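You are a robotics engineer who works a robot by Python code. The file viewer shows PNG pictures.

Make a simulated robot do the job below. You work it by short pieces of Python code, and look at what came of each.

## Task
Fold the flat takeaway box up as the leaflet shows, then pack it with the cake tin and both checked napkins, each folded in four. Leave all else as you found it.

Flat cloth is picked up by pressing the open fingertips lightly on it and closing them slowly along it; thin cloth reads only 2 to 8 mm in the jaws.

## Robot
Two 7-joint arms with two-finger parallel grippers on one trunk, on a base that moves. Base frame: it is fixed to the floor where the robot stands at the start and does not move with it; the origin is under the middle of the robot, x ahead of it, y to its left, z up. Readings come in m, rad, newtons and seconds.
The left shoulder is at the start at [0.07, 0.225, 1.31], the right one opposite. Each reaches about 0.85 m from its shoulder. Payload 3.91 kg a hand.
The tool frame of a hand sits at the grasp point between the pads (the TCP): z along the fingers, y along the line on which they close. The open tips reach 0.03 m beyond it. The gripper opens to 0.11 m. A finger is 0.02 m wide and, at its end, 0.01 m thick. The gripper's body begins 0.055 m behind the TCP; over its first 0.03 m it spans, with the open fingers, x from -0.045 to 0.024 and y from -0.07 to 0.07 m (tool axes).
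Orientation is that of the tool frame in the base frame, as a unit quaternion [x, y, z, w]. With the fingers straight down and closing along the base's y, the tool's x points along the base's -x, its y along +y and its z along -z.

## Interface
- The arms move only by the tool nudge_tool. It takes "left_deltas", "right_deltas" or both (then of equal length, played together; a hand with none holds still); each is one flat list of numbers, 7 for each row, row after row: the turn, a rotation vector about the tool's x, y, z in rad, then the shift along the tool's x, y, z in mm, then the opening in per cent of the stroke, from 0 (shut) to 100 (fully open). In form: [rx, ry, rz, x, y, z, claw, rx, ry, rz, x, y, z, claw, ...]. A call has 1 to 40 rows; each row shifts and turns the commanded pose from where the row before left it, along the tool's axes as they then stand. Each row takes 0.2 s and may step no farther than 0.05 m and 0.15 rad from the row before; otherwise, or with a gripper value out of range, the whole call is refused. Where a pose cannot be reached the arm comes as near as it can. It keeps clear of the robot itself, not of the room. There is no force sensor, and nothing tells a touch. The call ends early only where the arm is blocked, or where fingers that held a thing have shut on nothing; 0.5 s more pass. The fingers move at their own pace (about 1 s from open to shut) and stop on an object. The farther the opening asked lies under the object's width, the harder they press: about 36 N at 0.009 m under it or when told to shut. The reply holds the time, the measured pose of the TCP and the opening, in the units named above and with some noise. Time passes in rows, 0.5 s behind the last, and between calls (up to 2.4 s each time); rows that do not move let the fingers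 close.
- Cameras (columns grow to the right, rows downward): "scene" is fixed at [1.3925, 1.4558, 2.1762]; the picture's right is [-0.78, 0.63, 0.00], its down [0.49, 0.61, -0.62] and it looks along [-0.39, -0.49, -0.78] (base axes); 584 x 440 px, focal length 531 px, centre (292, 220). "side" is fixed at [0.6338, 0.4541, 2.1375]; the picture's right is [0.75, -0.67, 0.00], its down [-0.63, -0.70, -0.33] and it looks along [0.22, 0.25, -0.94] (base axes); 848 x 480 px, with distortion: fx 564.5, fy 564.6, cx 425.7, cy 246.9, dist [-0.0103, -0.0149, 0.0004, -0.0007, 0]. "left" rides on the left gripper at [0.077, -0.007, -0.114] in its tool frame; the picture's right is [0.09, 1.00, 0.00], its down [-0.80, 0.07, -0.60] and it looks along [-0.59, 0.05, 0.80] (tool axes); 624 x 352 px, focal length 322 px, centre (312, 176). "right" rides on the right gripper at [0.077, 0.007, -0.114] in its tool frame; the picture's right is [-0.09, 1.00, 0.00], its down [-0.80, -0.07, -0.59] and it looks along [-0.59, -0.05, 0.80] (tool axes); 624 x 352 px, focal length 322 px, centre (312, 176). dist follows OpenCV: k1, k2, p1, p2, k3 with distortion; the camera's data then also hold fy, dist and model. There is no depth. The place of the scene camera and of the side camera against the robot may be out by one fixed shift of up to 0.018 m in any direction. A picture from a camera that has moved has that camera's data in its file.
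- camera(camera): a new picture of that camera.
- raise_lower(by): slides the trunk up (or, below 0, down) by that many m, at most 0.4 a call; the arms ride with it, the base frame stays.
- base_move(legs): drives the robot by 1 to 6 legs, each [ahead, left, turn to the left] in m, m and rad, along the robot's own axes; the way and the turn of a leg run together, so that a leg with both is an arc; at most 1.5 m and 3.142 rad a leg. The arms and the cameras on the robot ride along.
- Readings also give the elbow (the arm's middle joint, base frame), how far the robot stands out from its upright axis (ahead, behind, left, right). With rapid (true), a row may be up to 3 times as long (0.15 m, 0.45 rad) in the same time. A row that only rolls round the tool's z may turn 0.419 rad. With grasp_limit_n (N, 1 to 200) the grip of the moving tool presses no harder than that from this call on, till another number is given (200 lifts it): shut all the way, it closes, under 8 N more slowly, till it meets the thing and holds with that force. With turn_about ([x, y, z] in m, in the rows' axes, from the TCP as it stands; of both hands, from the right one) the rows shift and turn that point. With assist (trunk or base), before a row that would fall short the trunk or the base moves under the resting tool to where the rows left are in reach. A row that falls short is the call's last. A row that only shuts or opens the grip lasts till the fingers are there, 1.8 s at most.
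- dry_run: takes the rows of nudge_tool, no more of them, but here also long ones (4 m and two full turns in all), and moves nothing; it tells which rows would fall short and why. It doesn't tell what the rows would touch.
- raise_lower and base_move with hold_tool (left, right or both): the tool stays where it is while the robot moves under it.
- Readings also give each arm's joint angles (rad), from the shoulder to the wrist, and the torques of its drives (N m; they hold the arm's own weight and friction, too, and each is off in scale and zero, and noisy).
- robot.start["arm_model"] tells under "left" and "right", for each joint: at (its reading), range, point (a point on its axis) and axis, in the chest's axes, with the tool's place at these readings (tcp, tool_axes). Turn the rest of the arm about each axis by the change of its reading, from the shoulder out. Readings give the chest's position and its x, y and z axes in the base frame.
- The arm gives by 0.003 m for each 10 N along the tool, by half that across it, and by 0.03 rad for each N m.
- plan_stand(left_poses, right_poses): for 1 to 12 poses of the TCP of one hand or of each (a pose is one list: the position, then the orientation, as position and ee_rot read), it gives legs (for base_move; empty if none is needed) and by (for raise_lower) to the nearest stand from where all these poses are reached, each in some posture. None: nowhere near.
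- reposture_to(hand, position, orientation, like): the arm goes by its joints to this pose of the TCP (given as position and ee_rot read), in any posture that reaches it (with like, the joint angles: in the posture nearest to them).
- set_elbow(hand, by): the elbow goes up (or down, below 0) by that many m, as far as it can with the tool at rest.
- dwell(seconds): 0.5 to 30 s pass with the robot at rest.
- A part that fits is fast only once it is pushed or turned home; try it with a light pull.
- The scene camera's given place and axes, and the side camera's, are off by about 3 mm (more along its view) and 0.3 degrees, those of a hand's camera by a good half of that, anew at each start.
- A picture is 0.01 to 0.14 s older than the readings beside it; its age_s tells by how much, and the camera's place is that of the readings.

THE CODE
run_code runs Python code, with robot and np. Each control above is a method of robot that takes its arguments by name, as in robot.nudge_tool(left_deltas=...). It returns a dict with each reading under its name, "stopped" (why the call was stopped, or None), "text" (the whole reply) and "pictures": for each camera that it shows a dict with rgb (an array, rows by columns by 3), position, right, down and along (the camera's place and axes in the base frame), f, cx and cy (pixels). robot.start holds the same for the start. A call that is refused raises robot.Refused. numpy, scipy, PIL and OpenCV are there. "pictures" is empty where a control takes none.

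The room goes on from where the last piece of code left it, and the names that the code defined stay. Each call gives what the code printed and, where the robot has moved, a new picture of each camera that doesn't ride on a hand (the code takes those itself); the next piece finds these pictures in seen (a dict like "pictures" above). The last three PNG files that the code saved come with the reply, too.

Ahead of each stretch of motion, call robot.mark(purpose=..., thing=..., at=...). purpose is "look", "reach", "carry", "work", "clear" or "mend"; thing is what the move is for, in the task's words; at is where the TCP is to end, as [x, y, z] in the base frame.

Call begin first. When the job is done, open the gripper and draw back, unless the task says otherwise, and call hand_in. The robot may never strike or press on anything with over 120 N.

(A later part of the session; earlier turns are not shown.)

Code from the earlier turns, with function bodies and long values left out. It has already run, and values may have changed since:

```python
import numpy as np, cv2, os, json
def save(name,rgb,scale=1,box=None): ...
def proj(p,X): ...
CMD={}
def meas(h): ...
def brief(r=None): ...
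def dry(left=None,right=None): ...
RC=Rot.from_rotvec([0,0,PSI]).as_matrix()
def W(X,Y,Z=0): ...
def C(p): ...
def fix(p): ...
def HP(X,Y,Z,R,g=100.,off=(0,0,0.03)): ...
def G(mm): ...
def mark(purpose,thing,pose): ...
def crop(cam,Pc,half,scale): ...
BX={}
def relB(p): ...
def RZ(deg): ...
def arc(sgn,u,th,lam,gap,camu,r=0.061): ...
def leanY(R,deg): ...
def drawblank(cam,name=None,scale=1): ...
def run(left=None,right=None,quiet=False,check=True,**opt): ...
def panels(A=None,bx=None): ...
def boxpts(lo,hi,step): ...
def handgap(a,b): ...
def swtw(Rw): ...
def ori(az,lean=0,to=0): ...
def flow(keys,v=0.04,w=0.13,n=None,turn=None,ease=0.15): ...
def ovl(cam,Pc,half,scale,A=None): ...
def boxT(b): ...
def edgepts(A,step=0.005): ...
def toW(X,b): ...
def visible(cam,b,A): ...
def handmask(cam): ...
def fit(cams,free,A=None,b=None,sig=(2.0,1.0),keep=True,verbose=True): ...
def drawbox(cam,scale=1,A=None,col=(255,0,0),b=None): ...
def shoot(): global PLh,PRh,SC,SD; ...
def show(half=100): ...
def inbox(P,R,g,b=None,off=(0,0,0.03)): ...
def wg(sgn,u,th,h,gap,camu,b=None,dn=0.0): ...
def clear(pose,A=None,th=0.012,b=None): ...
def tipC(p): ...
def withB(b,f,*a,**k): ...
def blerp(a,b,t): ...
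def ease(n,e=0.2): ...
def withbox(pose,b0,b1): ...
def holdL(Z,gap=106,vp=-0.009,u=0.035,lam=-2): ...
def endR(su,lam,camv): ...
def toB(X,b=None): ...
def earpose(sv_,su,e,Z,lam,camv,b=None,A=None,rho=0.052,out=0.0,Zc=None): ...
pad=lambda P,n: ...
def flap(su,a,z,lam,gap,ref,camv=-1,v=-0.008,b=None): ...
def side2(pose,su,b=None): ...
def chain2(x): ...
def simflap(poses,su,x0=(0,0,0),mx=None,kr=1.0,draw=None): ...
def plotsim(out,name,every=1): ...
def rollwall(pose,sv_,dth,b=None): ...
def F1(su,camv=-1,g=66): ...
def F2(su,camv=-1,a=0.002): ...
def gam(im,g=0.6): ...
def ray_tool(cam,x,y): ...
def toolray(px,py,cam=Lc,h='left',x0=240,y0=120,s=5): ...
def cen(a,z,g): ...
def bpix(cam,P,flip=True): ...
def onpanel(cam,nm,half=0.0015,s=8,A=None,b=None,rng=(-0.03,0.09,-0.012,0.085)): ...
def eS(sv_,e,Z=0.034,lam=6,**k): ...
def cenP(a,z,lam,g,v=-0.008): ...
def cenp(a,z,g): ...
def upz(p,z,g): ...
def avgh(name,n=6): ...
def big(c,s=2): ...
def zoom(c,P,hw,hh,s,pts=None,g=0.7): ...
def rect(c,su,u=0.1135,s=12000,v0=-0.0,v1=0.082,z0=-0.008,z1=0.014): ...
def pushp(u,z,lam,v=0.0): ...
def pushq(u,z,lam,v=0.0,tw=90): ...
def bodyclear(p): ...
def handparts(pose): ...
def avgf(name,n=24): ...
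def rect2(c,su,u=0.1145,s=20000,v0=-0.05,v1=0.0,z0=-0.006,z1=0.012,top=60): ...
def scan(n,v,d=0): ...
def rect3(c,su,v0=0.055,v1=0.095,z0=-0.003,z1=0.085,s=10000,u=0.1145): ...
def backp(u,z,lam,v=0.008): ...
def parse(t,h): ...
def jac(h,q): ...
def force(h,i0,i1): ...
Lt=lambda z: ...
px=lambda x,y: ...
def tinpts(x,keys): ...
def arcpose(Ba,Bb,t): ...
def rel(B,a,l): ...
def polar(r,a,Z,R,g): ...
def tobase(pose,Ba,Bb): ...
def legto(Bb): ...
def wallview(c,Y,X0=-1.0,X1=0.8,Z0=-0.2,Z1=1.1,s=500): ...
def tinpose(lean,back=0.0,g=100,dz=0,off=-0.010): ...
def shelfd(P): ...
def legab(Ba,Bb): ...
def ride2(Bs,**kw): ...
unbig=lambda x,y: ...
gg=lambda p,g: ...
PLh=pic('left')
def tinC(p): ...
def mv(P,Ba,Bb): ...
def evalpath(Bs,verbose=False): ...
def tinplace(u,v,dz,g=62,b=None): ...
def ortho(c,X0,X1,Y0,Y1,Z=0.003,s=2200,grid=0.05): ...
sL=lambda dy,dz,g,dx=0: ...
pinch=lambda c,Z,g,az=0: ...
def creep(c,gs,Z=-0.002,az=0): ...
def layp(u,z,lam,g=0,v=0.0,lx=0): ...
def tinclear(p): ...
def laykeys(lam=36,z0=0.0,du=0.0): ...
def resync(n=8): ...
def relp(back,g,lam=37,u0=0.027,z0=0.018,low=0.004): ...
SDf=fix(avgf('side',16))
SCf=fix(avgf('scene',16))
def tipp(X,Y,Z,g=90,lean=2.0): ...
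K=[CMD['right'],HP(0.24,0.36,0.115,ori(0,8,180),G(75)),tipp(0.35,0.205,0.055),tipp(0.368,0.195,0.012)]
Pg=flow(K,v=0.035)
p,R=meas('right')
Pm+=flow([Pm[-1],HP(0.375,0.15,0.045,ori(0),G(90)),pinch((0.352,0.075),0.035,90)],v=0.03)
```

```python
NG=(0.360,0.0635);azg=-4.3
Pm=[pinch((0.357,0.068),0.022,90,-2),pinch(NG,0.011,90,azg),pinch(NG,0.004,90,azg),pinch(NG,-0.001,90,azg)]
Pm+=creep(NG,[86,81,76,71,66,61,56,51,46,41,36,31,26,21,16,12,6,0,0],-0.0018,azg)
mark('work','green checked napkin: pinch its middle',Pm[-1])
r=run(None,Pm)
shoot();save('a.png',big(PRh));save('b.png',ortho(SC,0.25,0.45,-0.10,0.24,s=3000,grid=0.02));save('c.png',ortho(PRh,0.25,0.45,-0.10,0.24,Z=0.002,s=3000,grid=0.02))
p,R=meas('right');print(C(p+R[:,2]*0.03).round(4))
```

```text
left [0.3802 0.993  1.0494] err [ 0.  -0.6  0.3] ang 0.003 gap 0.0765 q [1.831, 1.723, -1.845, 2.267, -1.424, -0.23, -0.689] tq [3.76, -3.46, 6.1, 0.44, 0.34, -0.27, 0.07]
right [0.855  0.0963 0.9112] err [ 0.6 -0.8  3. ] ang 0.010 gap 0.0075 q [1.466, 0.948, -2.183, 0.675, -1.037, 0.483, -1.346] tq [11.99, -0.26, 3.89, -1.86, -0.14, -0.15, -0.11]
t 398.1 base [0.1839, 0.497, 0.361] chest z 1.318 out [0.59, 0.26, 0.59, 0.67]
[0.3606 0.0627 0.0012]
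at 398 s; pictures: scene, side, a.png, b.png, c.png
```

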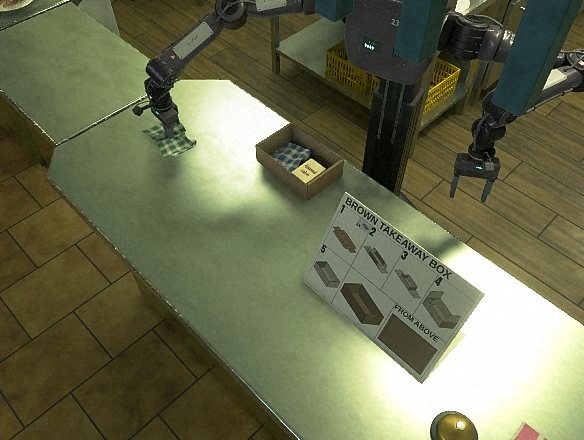

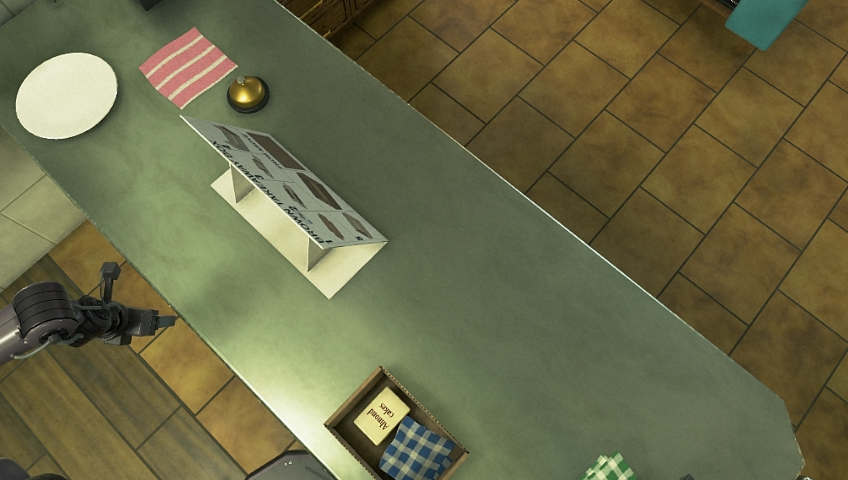

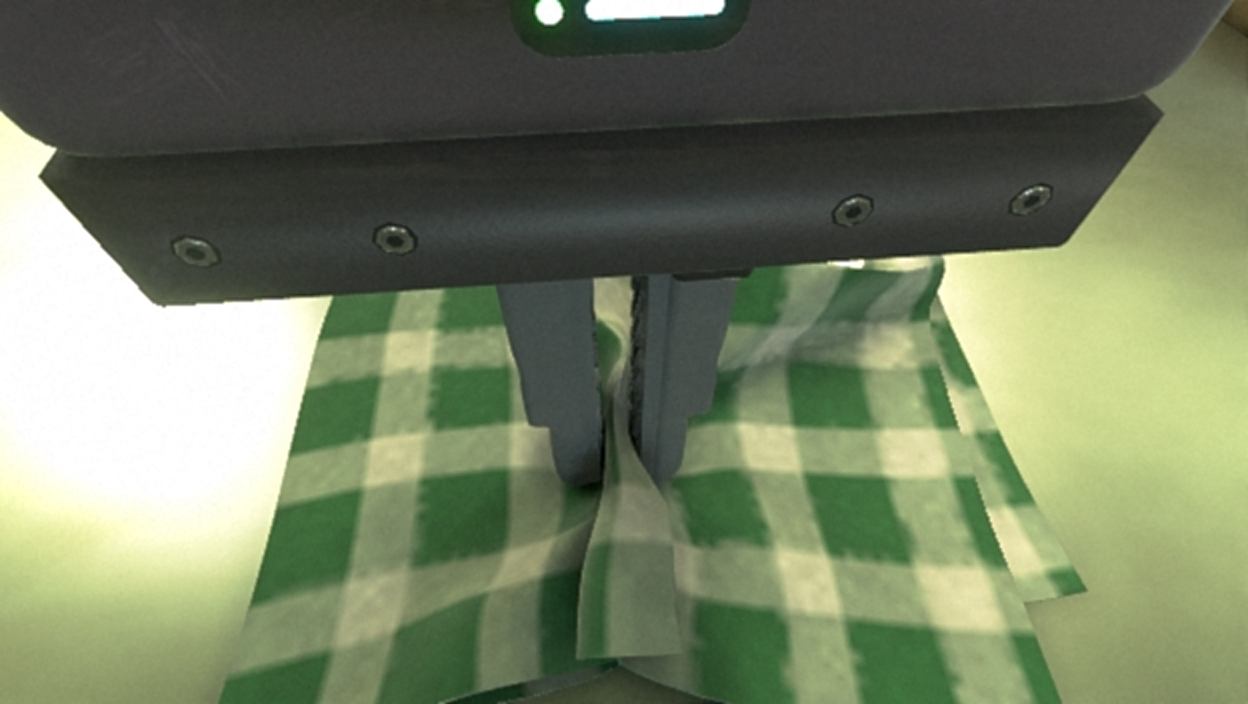

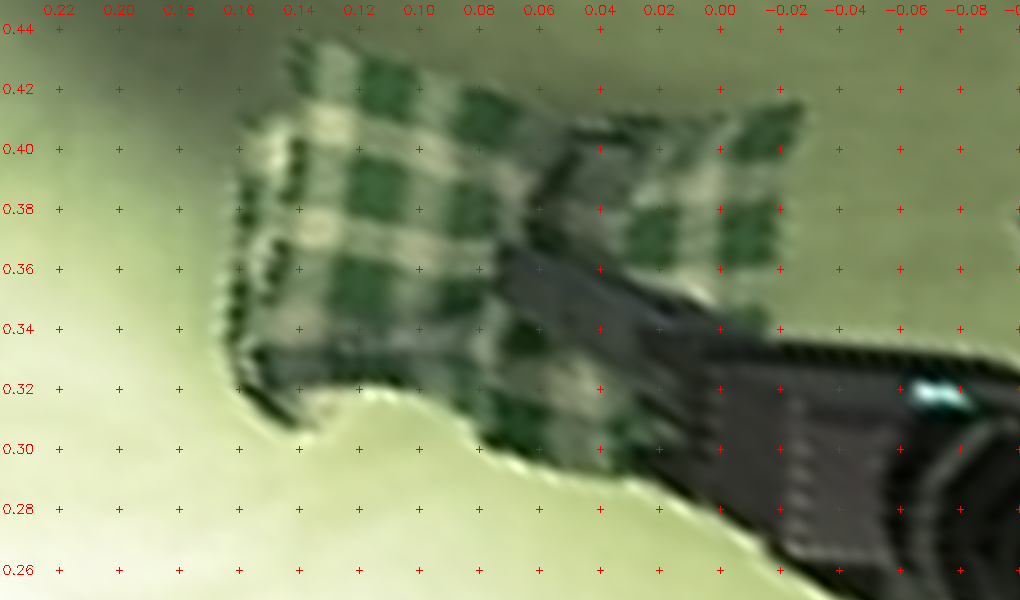

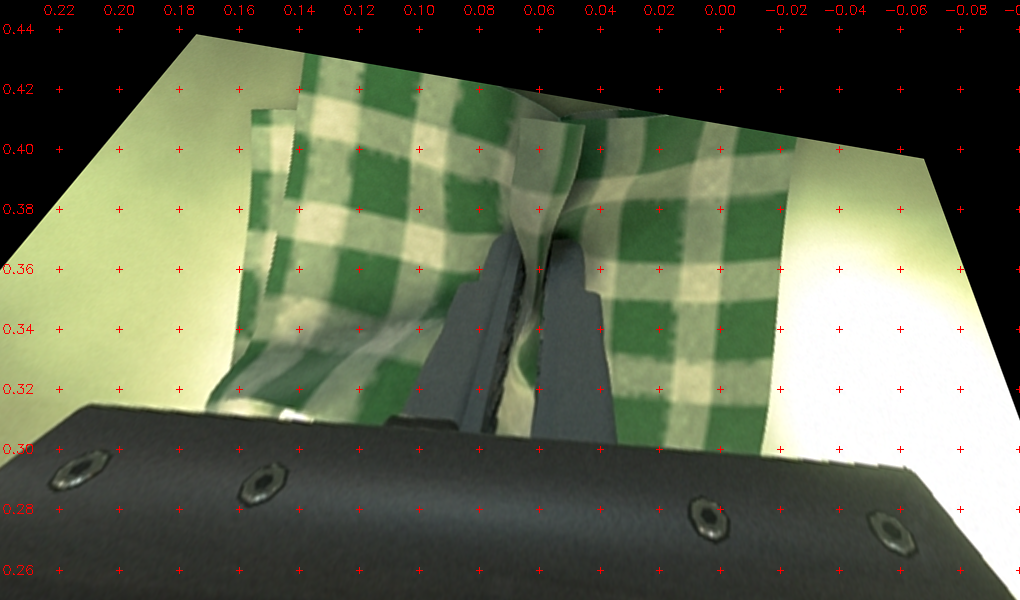

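```python
print(NG,azg,BX)
brief()
```

```text
(0.36, 0.0635) -4.3 {'X': 0.1405, 'Y': np.float64(0.48867965561378285), 'yaw': np.float64(-3.1381019950858047), 'Z': 0, 'tv': 0, 'tu': 0}
left [0.3802 0.993  1.0494] err [ 0.  -0.6  0.3] ang 0.003 gap 0.0765 q [1.831, 1.723, -1.845, 2.267, -1.424, -0.23, -0.689] tq [3.76, -3.46, 6.1, 0.44, 0.34, -0.27, 0.07]
right [0.855  0.0963 0.9112] err [ 0.6 -0.8  3. ] ang 0.010 gap 0.0075 q [1.466, 0.948, -2.183, 0.675, -1.037, 0.483, -1.346] tq [11.99, -0.26, 3.89, -1.86, -0.14, -0.15, -0.11]
t 398.1 base [0.1839, 0.497, 0.361] chest z 1.318 out [0.59, 0.26, 0.59, 0.67]
at 398 s; pictures: none, as the robot has not moved
```

```python
shoot()
save(ortho(SD,0.0,0.5,-0.1,0.75,0.003,1300),'a.png')
save(big(PRh) if False else cv2.resize(PRh['rgb'],None,fx=1.7,fy=1.7,interpolation=cv2.INTER_CUBIC),'b.png')
save(crop(SC,(0.25,0.3,0.02),110,5),'c.png')
print(tipC('right') if callable(tipC) else tipC)
```

```text
Traceback (most recent call last):
  File "code211", line 2, in <module>
    save(ortho(SD,0.0,0.5,-0.1,0.75,0.003,1300),'a.png')
    ~~~~^^^^^^^^^^^^^^^^^^^^^^^^^^^^^^^^^^^^^^^^^^^^^^^^
  File "code1", line 14, in save
    im=cv2.resize(im,None,fx=scale,fy=scale,interpolation=cv2.INTER_CUBIC)
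cv2.error: OpenCV(4.12.0) :-1: error: (-5:Bad argument) in function 'resize'
> Overload resolution failed:
>  - src is not a numpy array, neither a scalar
>  - Expected Ptr<cv::UMat> for argument 'src'
at 398 s; pictures: none, as the robot has not moved
```

```python
save('a.png',ortho(SD,0.0,0.5,-0.1,0.75,0.003,1300))
save('b.png',PRh['rgb'],1.7)
save('c.png',crop(SC,(0.25,0.3,0.02),110,5))
```

```text
at 398 s; pictures: a.png, b.png, c.png
```

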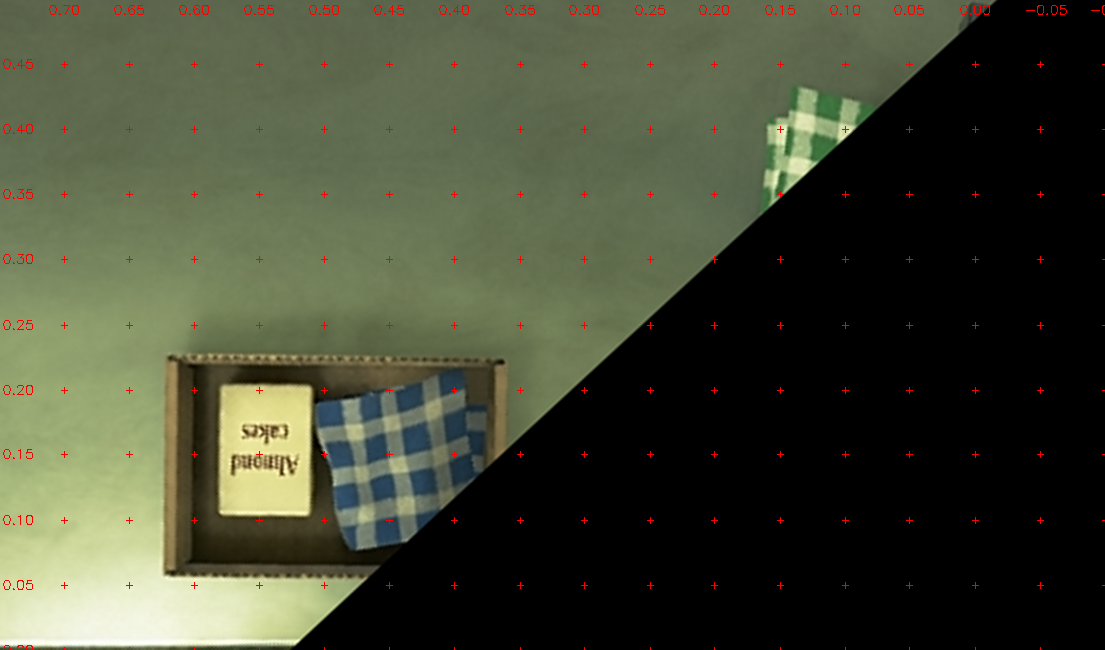

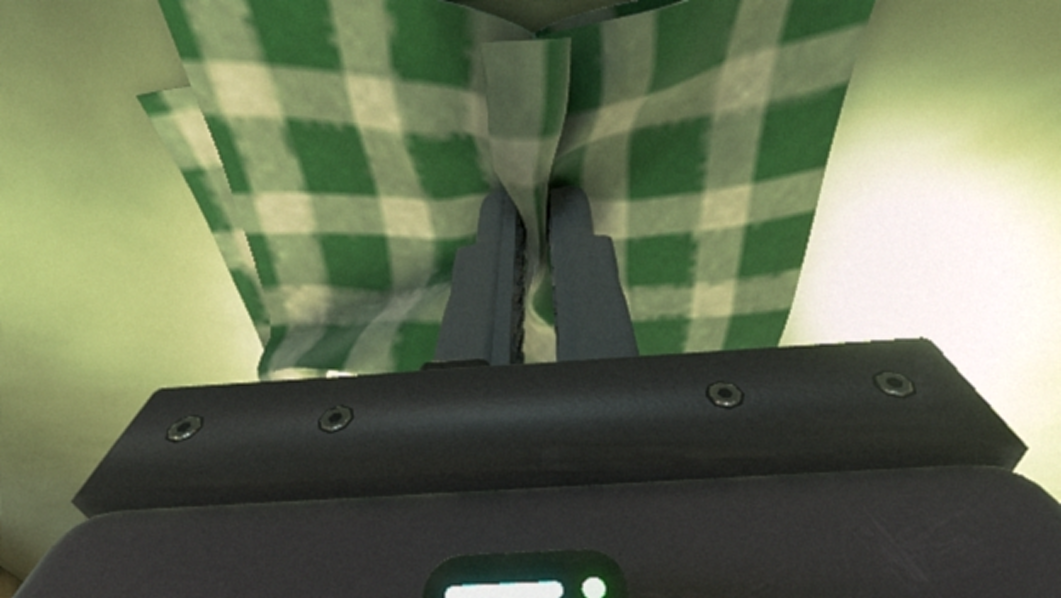

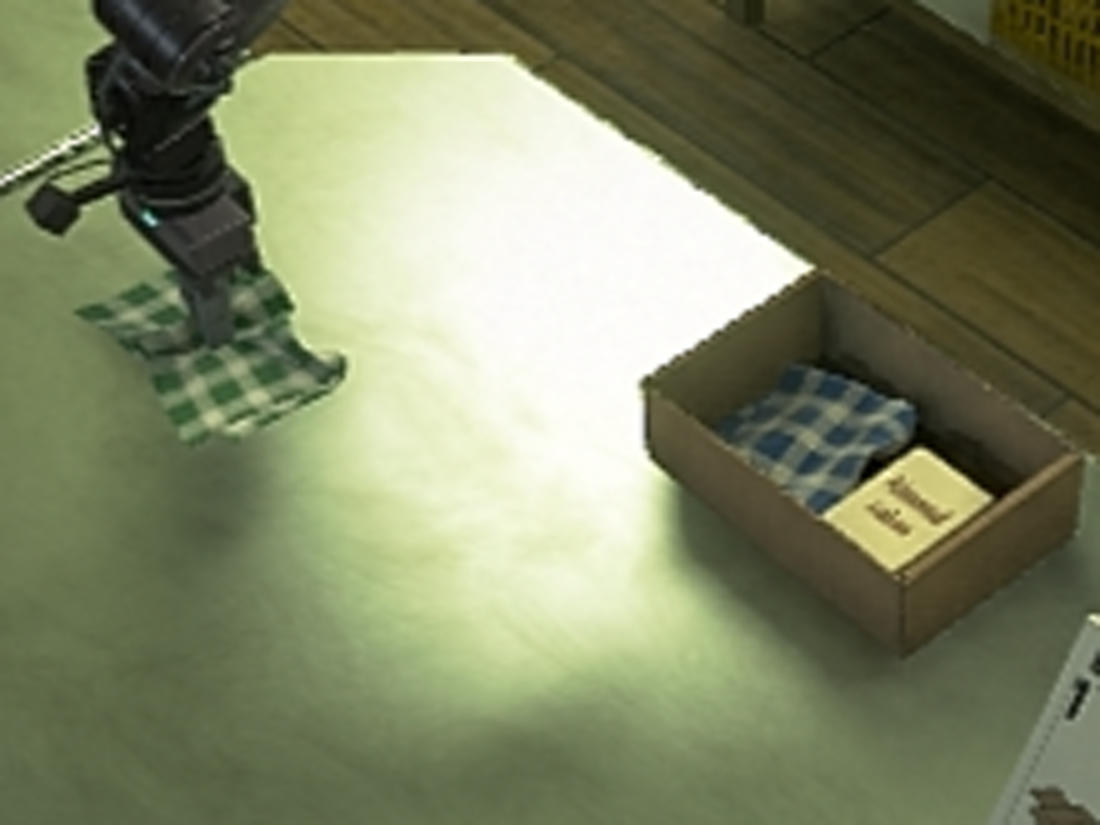

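```python
P=[pinch(NG,z,0,azg) for z in (0.003,0.012,0.026,0.043,0.060,0.077,0.093,0.108,0.120)]
print(dry(None,P))
mark('work','green checked napkin',P[-1])
r=run(right=P)
shoot()
save('a.png',PRh['rgb'],1.7)
save('b.png',crop(SC,(0.36,0.06,0.06),60,9))
save('c.png',PLh['rgb'],1.7)
```

```text
every row is in reach
left [0.3811 0.9917 1.0498] err [ 0.9 -1.9  0.7] ang 0.004 gap 0.0765 q [1.831, 1.724, -1.843, 2.271, -1.426, -0.23, -0.689] tq [3.76, -3.94, 5.97, 0.4, 0.39, -0.24, 0.08]
right [0.8547 0.0951 1.0278] err [ 0.3 -2.  -2.2] ang 0.008 gap 0.0027 q [1.806, 1.061, -2.189, 0.833, -1.337, 0.361, -1.452] tq [16.5, -5.18, 6.46, -3.46, -0.21, -0.17, -0.19]
t 400.4 base [0.1839, 0.497, 0.361] chest z 1.3179 out [0.59, 0.26, 0.59, 0.67]
at 401 s; pictures: scene, side, a.png, b.png, c.png
```

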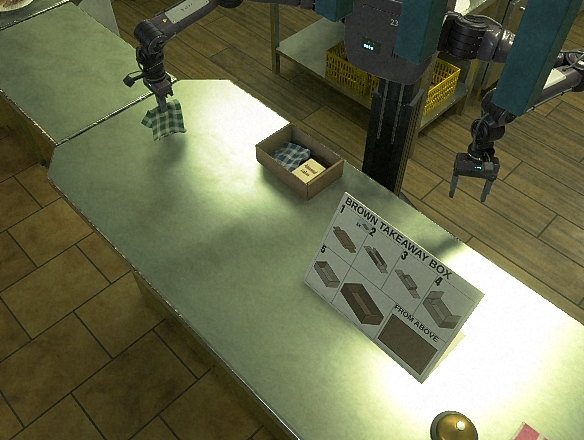

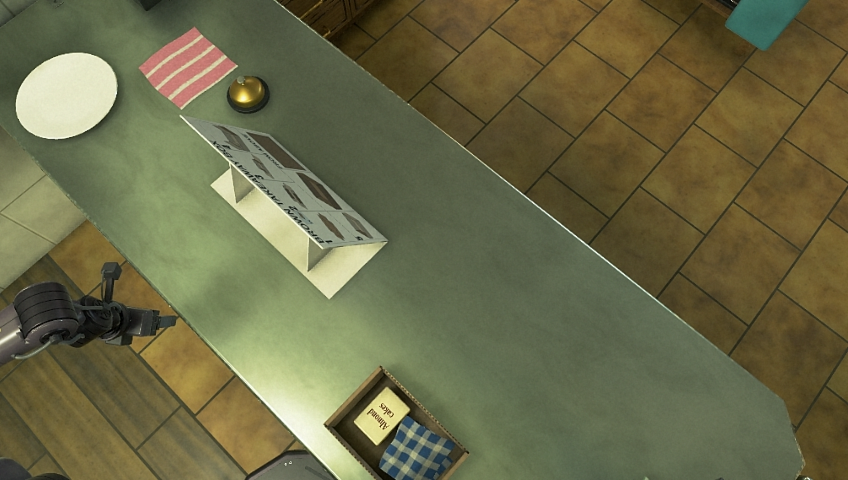

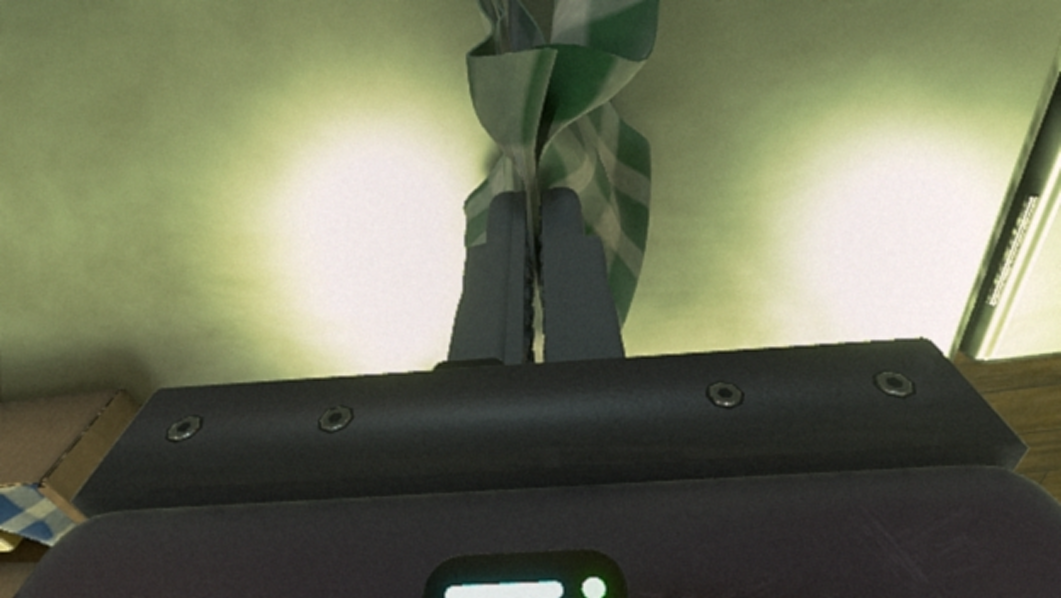

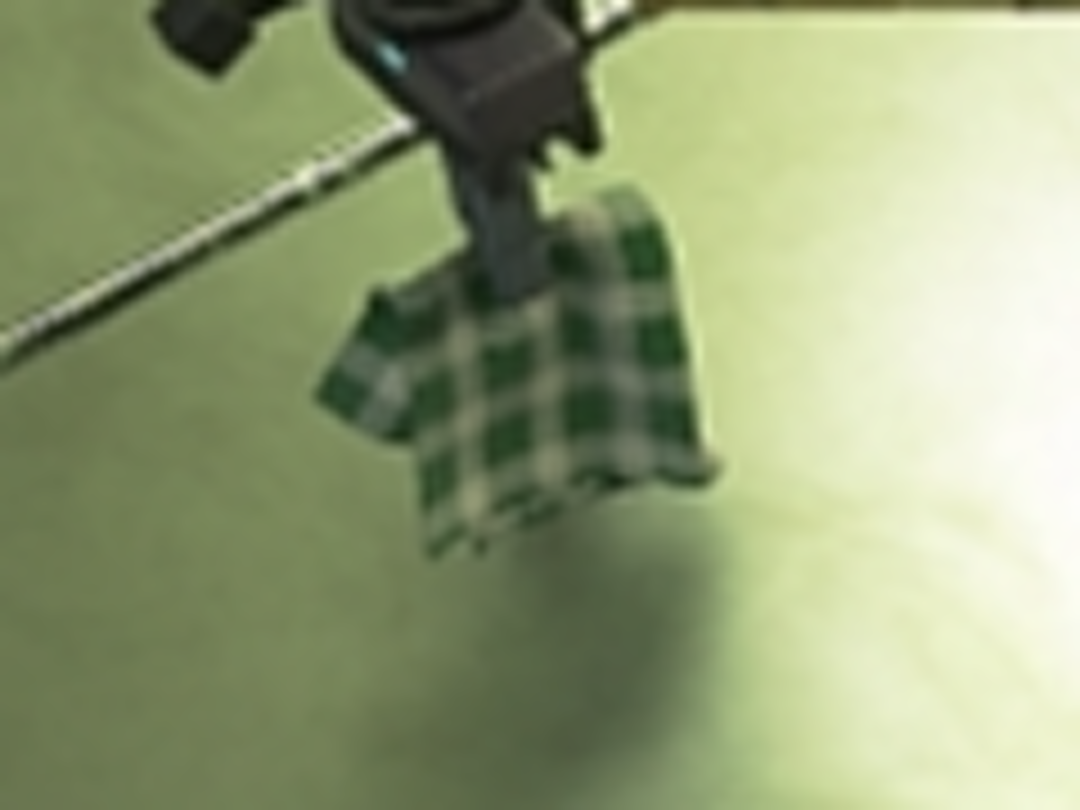

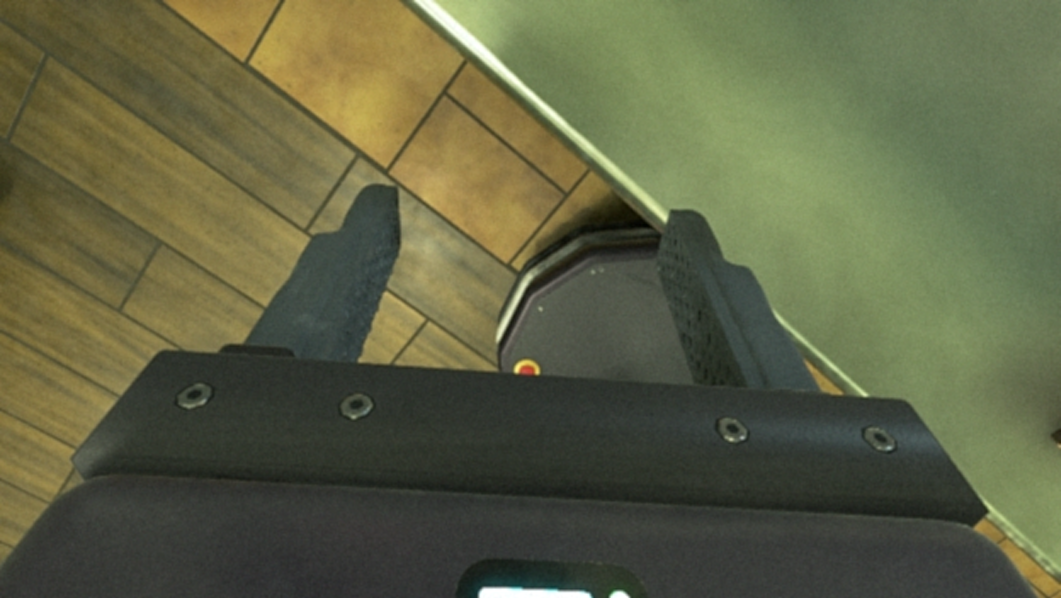

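```python
def vortho(c,X0,X1,Z0,Z1,Y,s=4000,grid=0.02):
    X=np.arange(X1,X0,-1/s);Z=np.arange(Z1,Z0,-1/s);XX,ZZ=np.meshgrid(X,Z)
    P=np.c_[XX.ravel(),np.full(XX.size,Y),ZZ.ravel()]@RC.T+W(0,0,0);q=proj(c,P).astype(np.float32)
    im=cv2.remap(c['rgb'].astype(np.uint8),q[:,0].reshape(XX.shape),q[:,1].reshape(XX.shape),cv2.INTER_CUBIC).copy()
    for x in np.arange(np.ceil(X0/grid)*grid,X1,grid):
        cv2.putText(im,'%.2f'%x,(int((X1-x)*s)-16,14),0,0.45,(255,0,0))
        for z in np.arange(np.ceil(Z0/grid)*grid,Z1,grid): cv2.drawMarker(im,(int((X1-x)*s),int((Z1-z)*s)),(255,0,0),0,7)
    for z in np.arange(np.ceil(Z0/grid)*grid,Z1,grid): cv2.putText(im,'%.2f'%z,(2,int((Z1-z)*s)+4),0,0.45,(255,0,0))
    return im
A=avgf('scene',12) if True else None
save('a.png',vortho(SC,0.25,0.49,-0.01,0.18,0.0735))
save('b.png',np.clip(PRh['rgb'].astype(float)*1.6,0,255).astype(np.uint8),4,(230,0,430,220))
print(C(np.array(SC['position'])))
```

```text
[1.02118325 1.36174162 1.2782    ]
at 401 s; pictures: a.png, b.png
```

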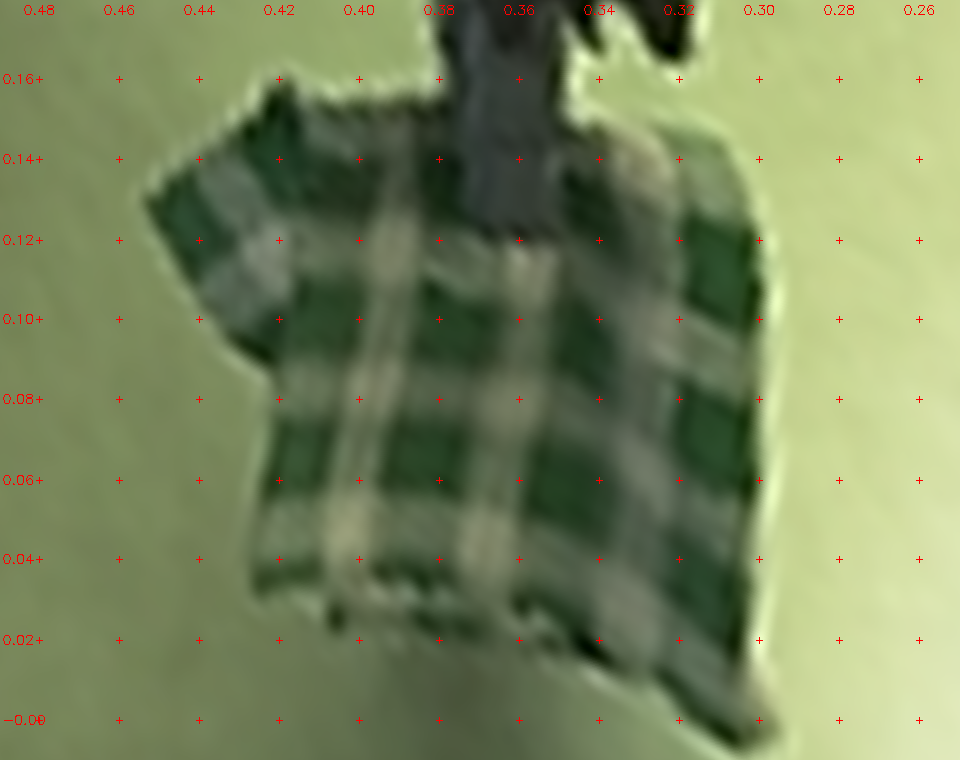

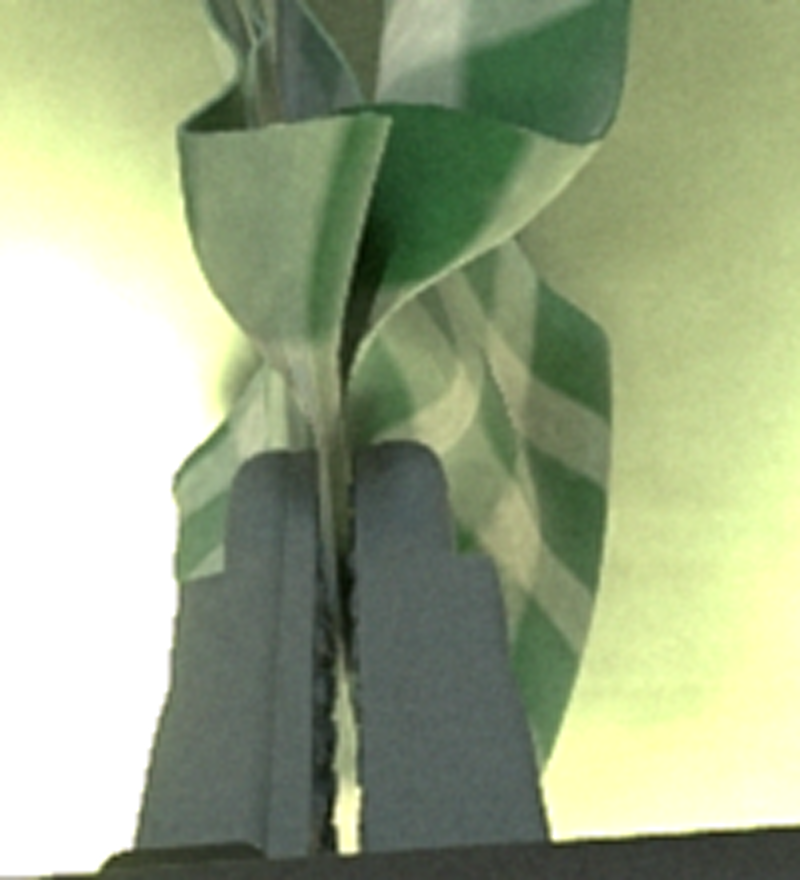

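```python
def gkeys(lxs,zs=(0.135,0.143,0.143,0.132,0.112)):
    return [CMD['right'],HP(0.27,0.185,zs[0],ori(2,lxs[0],180),0),layp(0.185,zs[1],4,v=-0.008,lx=lxs[1]),layp(0.125,zs[2],12,v=0.002,lx=lxs[2]),layp(0.088,zs[3],22,v=0.003,lx=lxs[3]),layp(0.062,zs[4],31,v=0.002,lx=lxs[4])]
for lxs in ((7,9,7,3,0),(9,11,9,5,1),(10,12,11,7,2)):
    P=flow(gkeys(lxs),v=0.028)
    print(lxs,len(P),dry(None,P[:40])[:300])
P2=flow([layp(0.062,0.112,31,v=0.002),layp(0.040,0.088,34,v=0.002),layp(0.020,0.062,34,v=0.002),layp(0.008,0.043,34,v=0.002)],v=0.012)
for p in P[-8:]+P2: print(toB(np.array([p[0]+p[1][:,2]*0.03]))[0].round(3),round(bodyclear(p),4),tinclear(p),clear(p))
```

```text
(7, 9, 7, 3, 0) 20 every row is in reach
(9, 11, 9, 5, 1) 20 every row is in reach
(10, 12, 11, 7, 2) 20 every row is in reach
[-0.487  0.184  1.023] 0.1391 0.233 
[-0.477  0.163  1.023] 0.1373 0.214 
[-0.47   0.138  1.023] 0.1343 0.192 
[-0.465  0.112  1.023] 0.1295 0.171 
[-0.462  0.088  1.016] 0.1177 0.148 
[-0.46   0.068  1.006] 0.1025 0.125 
[-0.459  0.057  0.997] 0.0904 0.11 
[-0.459  0.052  0.992] 0.0842 0.102 
[-0.459  0.049  0.989] 0.0821 0.097 
[-0.458  0.042  0.982] 0.0738 0.087 
[-0.458  0.036  0.974] 0.066 0.077 
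[-0.457  0.03   0.967] 0.0592 0.067 
[-0.457  0.023  0.959] 0.0528 0.058 
[-0.456  0.017  0.951] 0.0467 0.048 
[-0.455  0.012  0.944] 0.0411 0.038 
[-0.455  0.006  0.935] 0.0361 0.029 
[-0.454  0.001  0.927] 0.0323 0.019 
[-0.454 -0.001  0.923] 0.0285 0.014
at 401 s; pictures: scene, side
```

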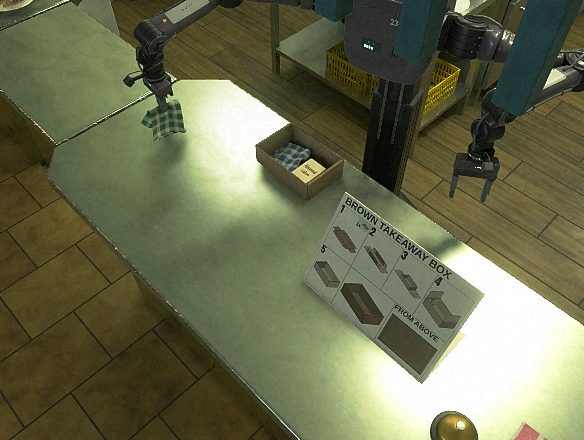

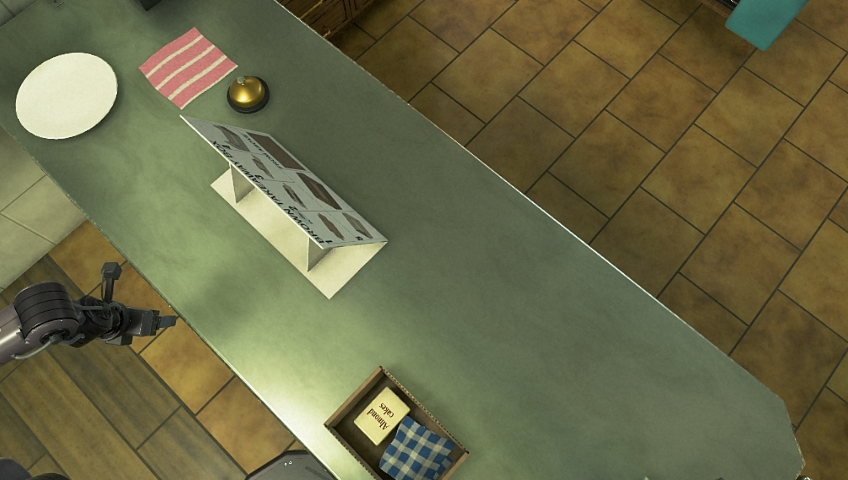

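```python
P=flow(gkeys((7,9,7,3,0)),v=0.026)
mark('carry','green checked napkin',layp(0.008,0.043,34,v=0.002))
r=run(right=P)
shoot()
save('a.png',PRh['rgb'],1.7)
save('b.png',crop(SC,(0.14,0.44,0.06),60,9))
save('c.png',crop(SD,(0.14,0.46,0.06),110,5))
```

```text
left [0.3807 0.9934 1.0491] err [ 0.5 -0.2 -0. ] ang 0.003 gap 0.0765 q [1.831, 1.723, -1.843, 2.272, -1.426, -0.232, -0.686] tq [3.72, -3.43, 5.92, 0.37, 0.34, -0.27, 0.09]
right [0.5997 0.4535 1.0175] err [ 1.3  0.3 -0.2] ang 0.006 gap 0.0027 q [2.047, 0.157, -2.354, 1.962, -1.297, 0.368, 0.232] tq [16.34, 0.75, 5.78, -2.39, -1.12, -0.16, -0.18]
t 406.7 base [0.1839, 0.497, 0.361] chest z 1.3181 out [0.49, 0.26, 0.6, 0.33]
at 407 s; pictures: scene, side, a.png, b.png, c.png
```

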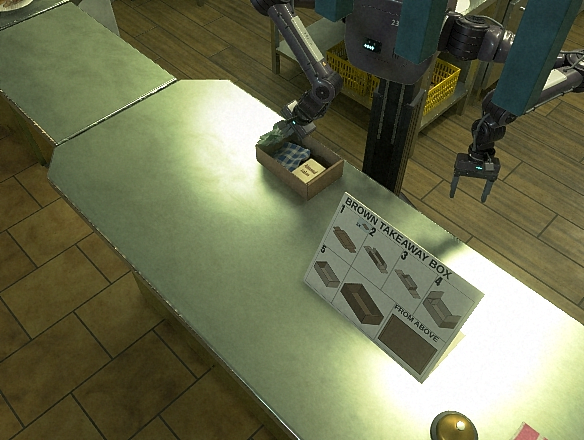

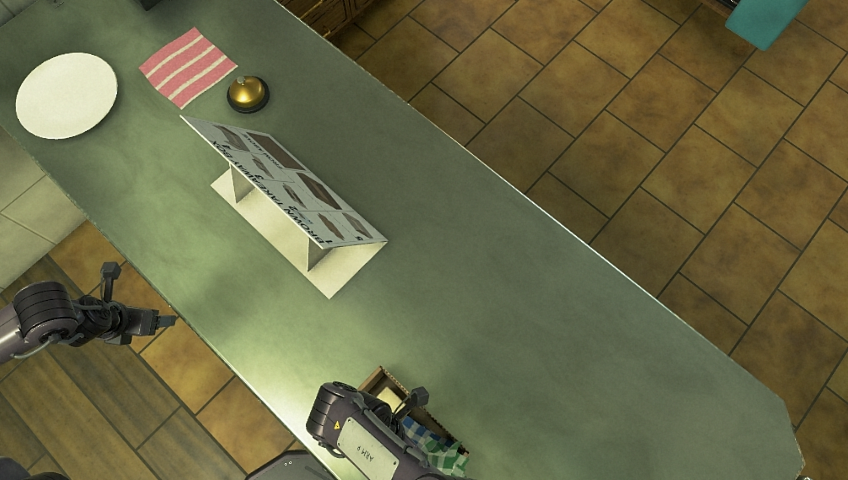

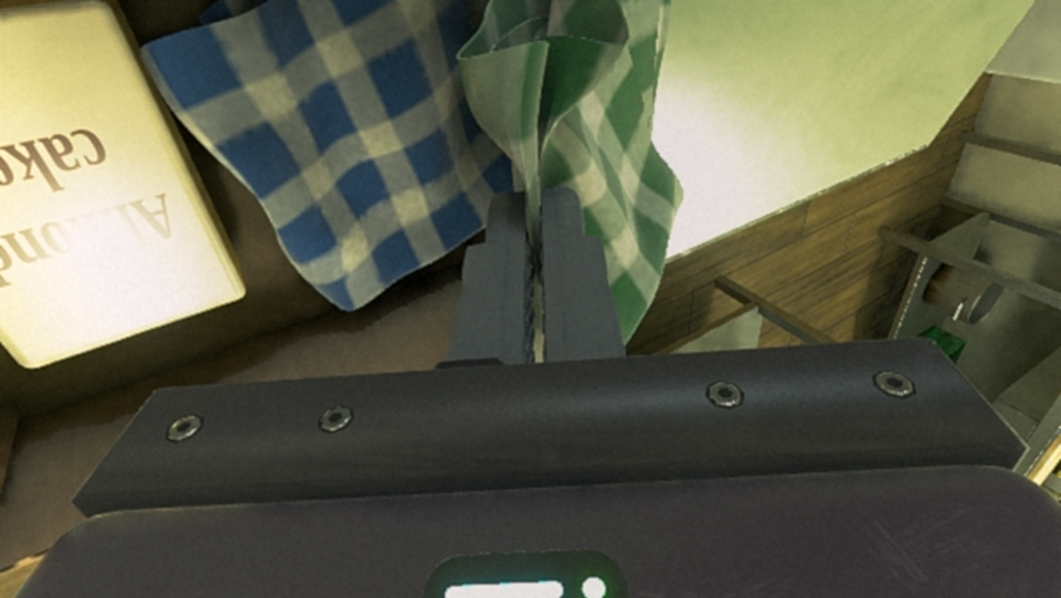

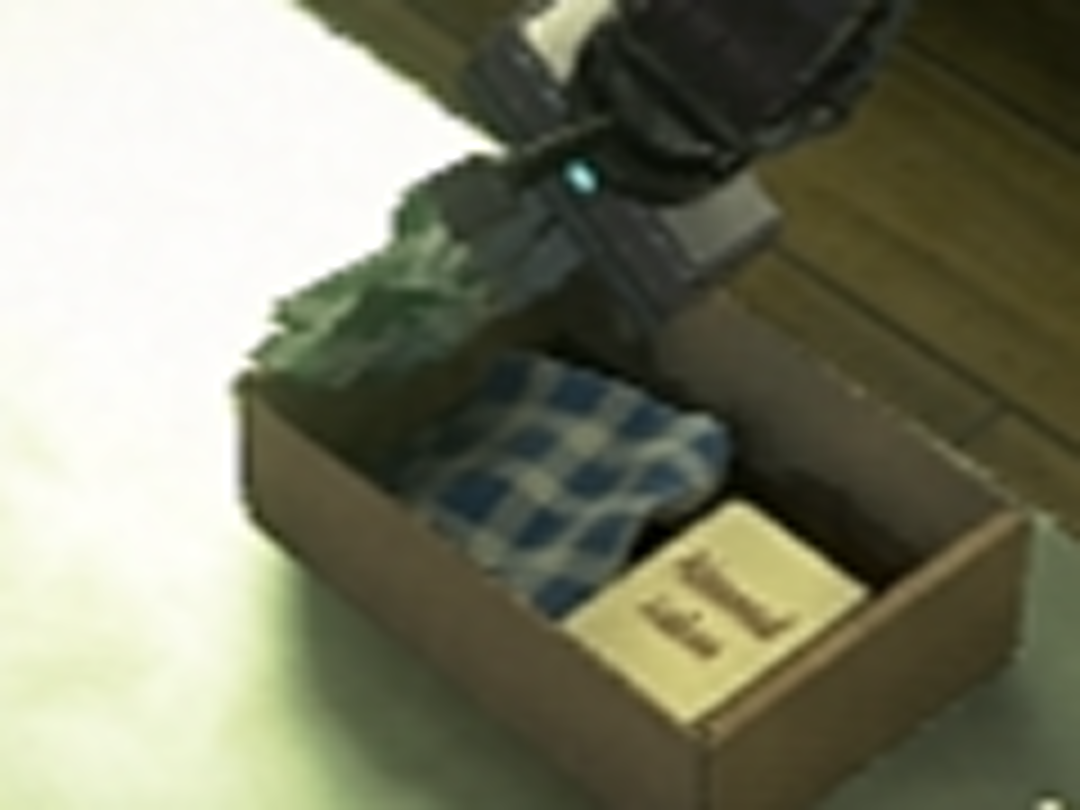

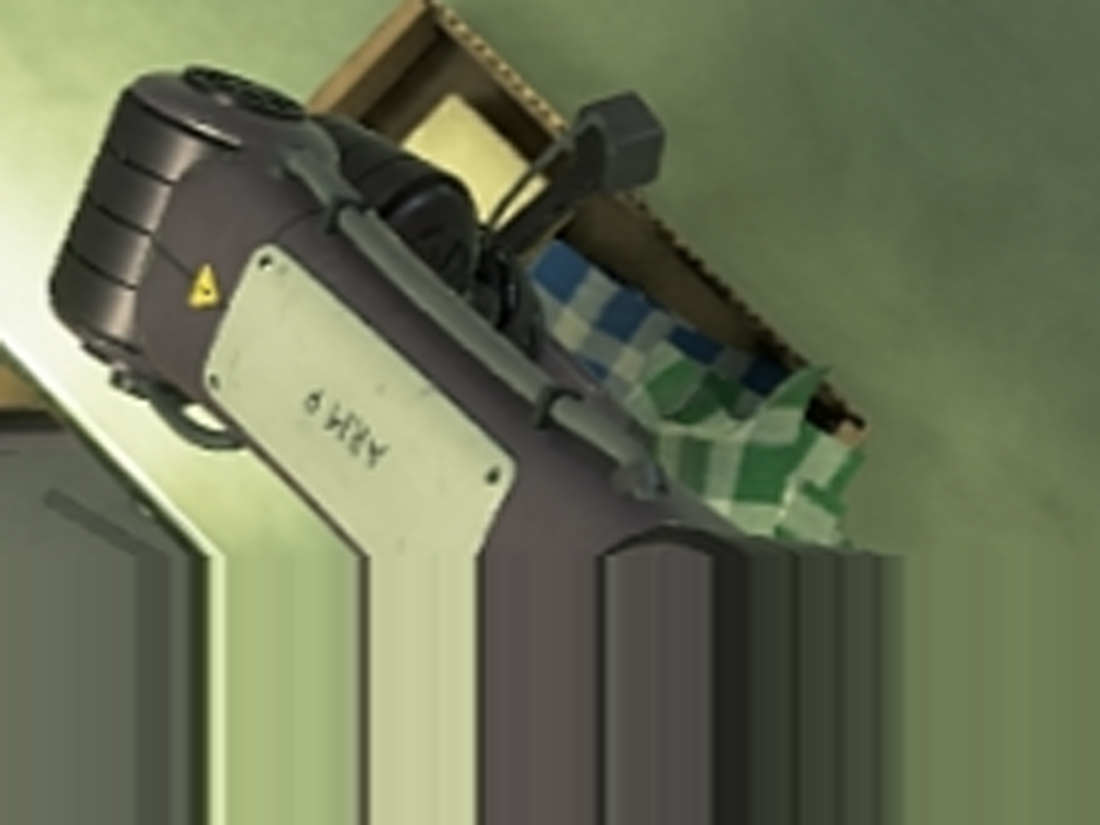

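```python
A=avgf('side',12);A['rgb']=np.clip(A['rgb'],0,255).astype(np.uint8);A=fix(A)
save('a.png',ortho(A,0.08,0.26,0.32,0.52,0.085,4800,0.02))
B=avgf('scene',16);B['rgb']=np.clip(B['rgb'],0,255).astype(np.uint8);B=fix(B)
save('b.png',crop(B,(0.15,0.40,0.085),34,15))
save('c.png',np.clip(PRh['rgb'].astype(float)*1.3,0,255).astype(np.uint8),4,(220,0,460,220))
```

```text
at 407 s; pictures: a.png, b.png, c.png
```

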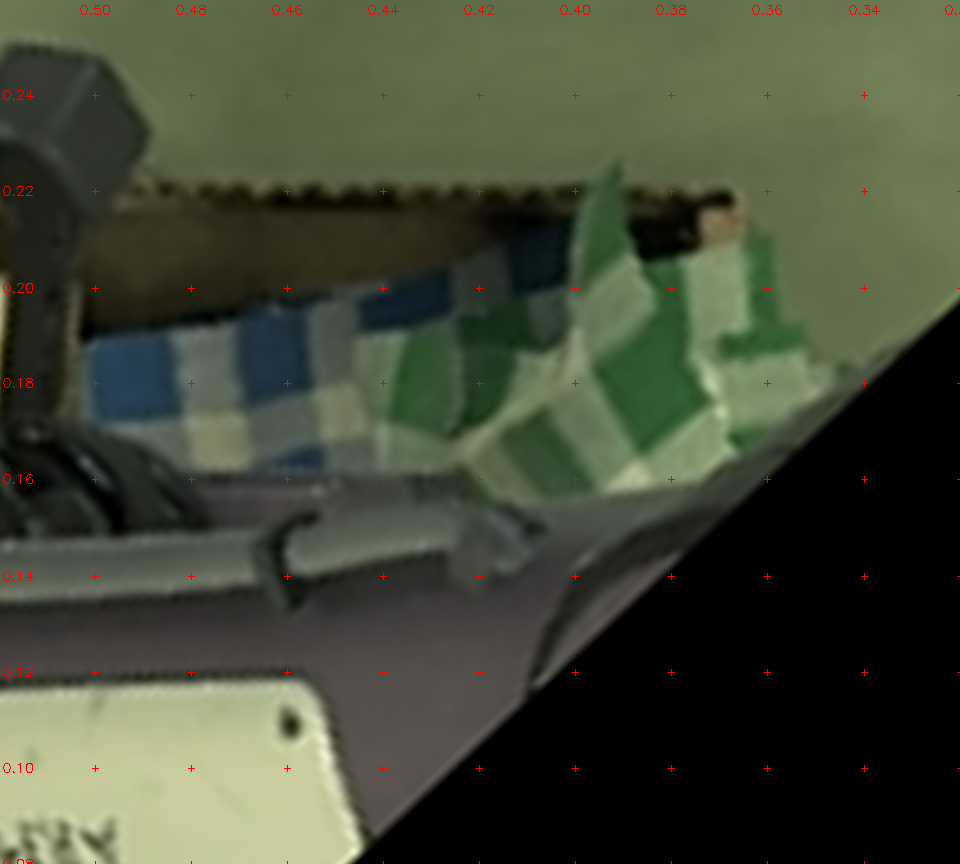

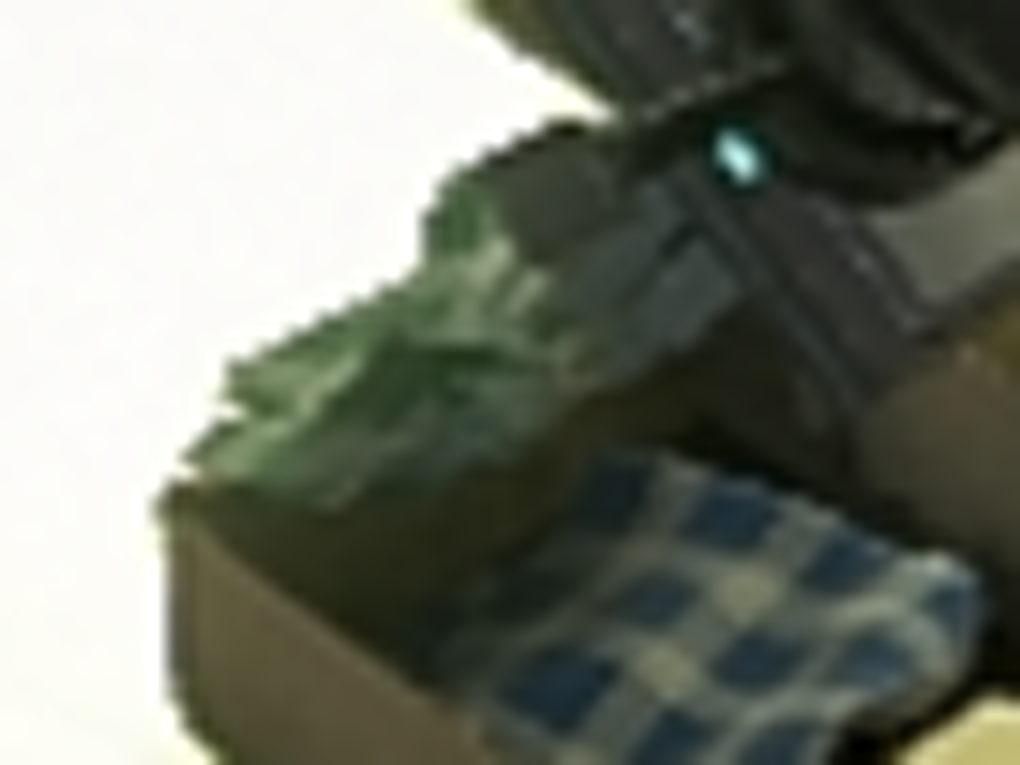

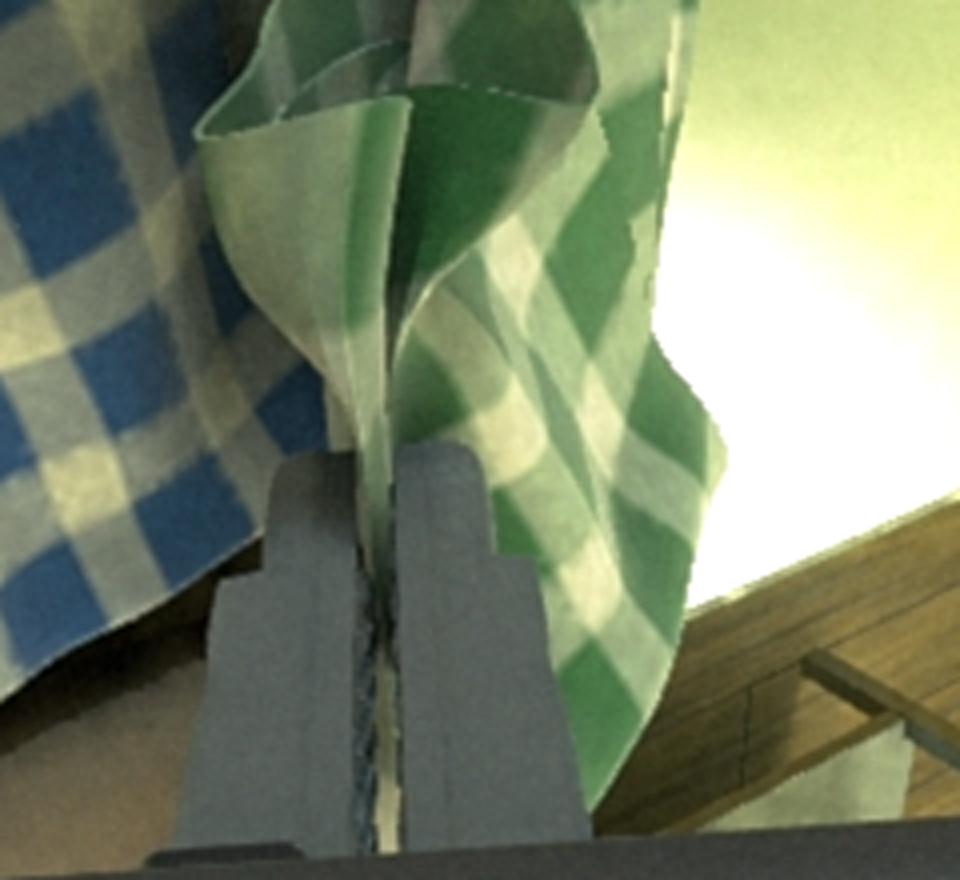

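```python
def layq(v,u,z,lam,g=0,az=80,to=None):
    Rb,t=boxT(BX);c=Rb@np.array([v,u,z])+t
    return HP(*c,ori(az,lam,az+90 if to is None else to),G(g))
def tB(p): return toB(np.array([C(p[0]+p[1][:,2]*0.03)]))[0]
print(tB(CMD['right']))
K=[CMD['right'],layq(-0.012,0.068,0.150,24,az=12,to=122),layq(-0.055,0.060,0.185,22,az=42,to=160),layq(-0.115,0.040,0.180,20,az=72,to=172),layq(-0.122,0.032,0.150,20,az=80),layq(-0.080,0.030,0.135,23),layq(-0.028,0.030,0.112,27)]
P=flow(K,v=0.026);print(len(P),dry(None,P[:40]))
K2=[K[-1],layq(-0.005,0.030,0.088,28),layq(0.015,0.030,0.060,27),layq(0.027,0.030,0.038,26)]
P2=flow(K2,v=0.012);print(dry(None,(P+P2)[:40]))
for p in P2: print(tB(p).round(3),round(bodyclear(p),4),tinclear(p),clear(p))
```

```text
[0.002 0.062 0.112]
20 every row is in reach
every row is in reach
[-0.024  0.03   0.109] 0.0831 0.081 
[-0.017  0.03   0.101] 0.0748 0.075 
[-0.01   0.03   0.094] 0.0669 0.068 
[-0.003  0.03   0.086] 0.059 0.062 
[0.003 0.03  0.078] 0.0517 0.056 
[0.009 0.03  0.069] 0.0452 0.05 
[0.015 0.03  0.061] 0.0397 0.046 
[0.02  0.03  0.052] 0.0345 0.042 
[0.025 0.03  0.042] 0.0289 0.04 
[0.027 0.03  0.038] 0.0262 0.039 f-:w+ 10
at 407 s; pictures: scene, side
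```

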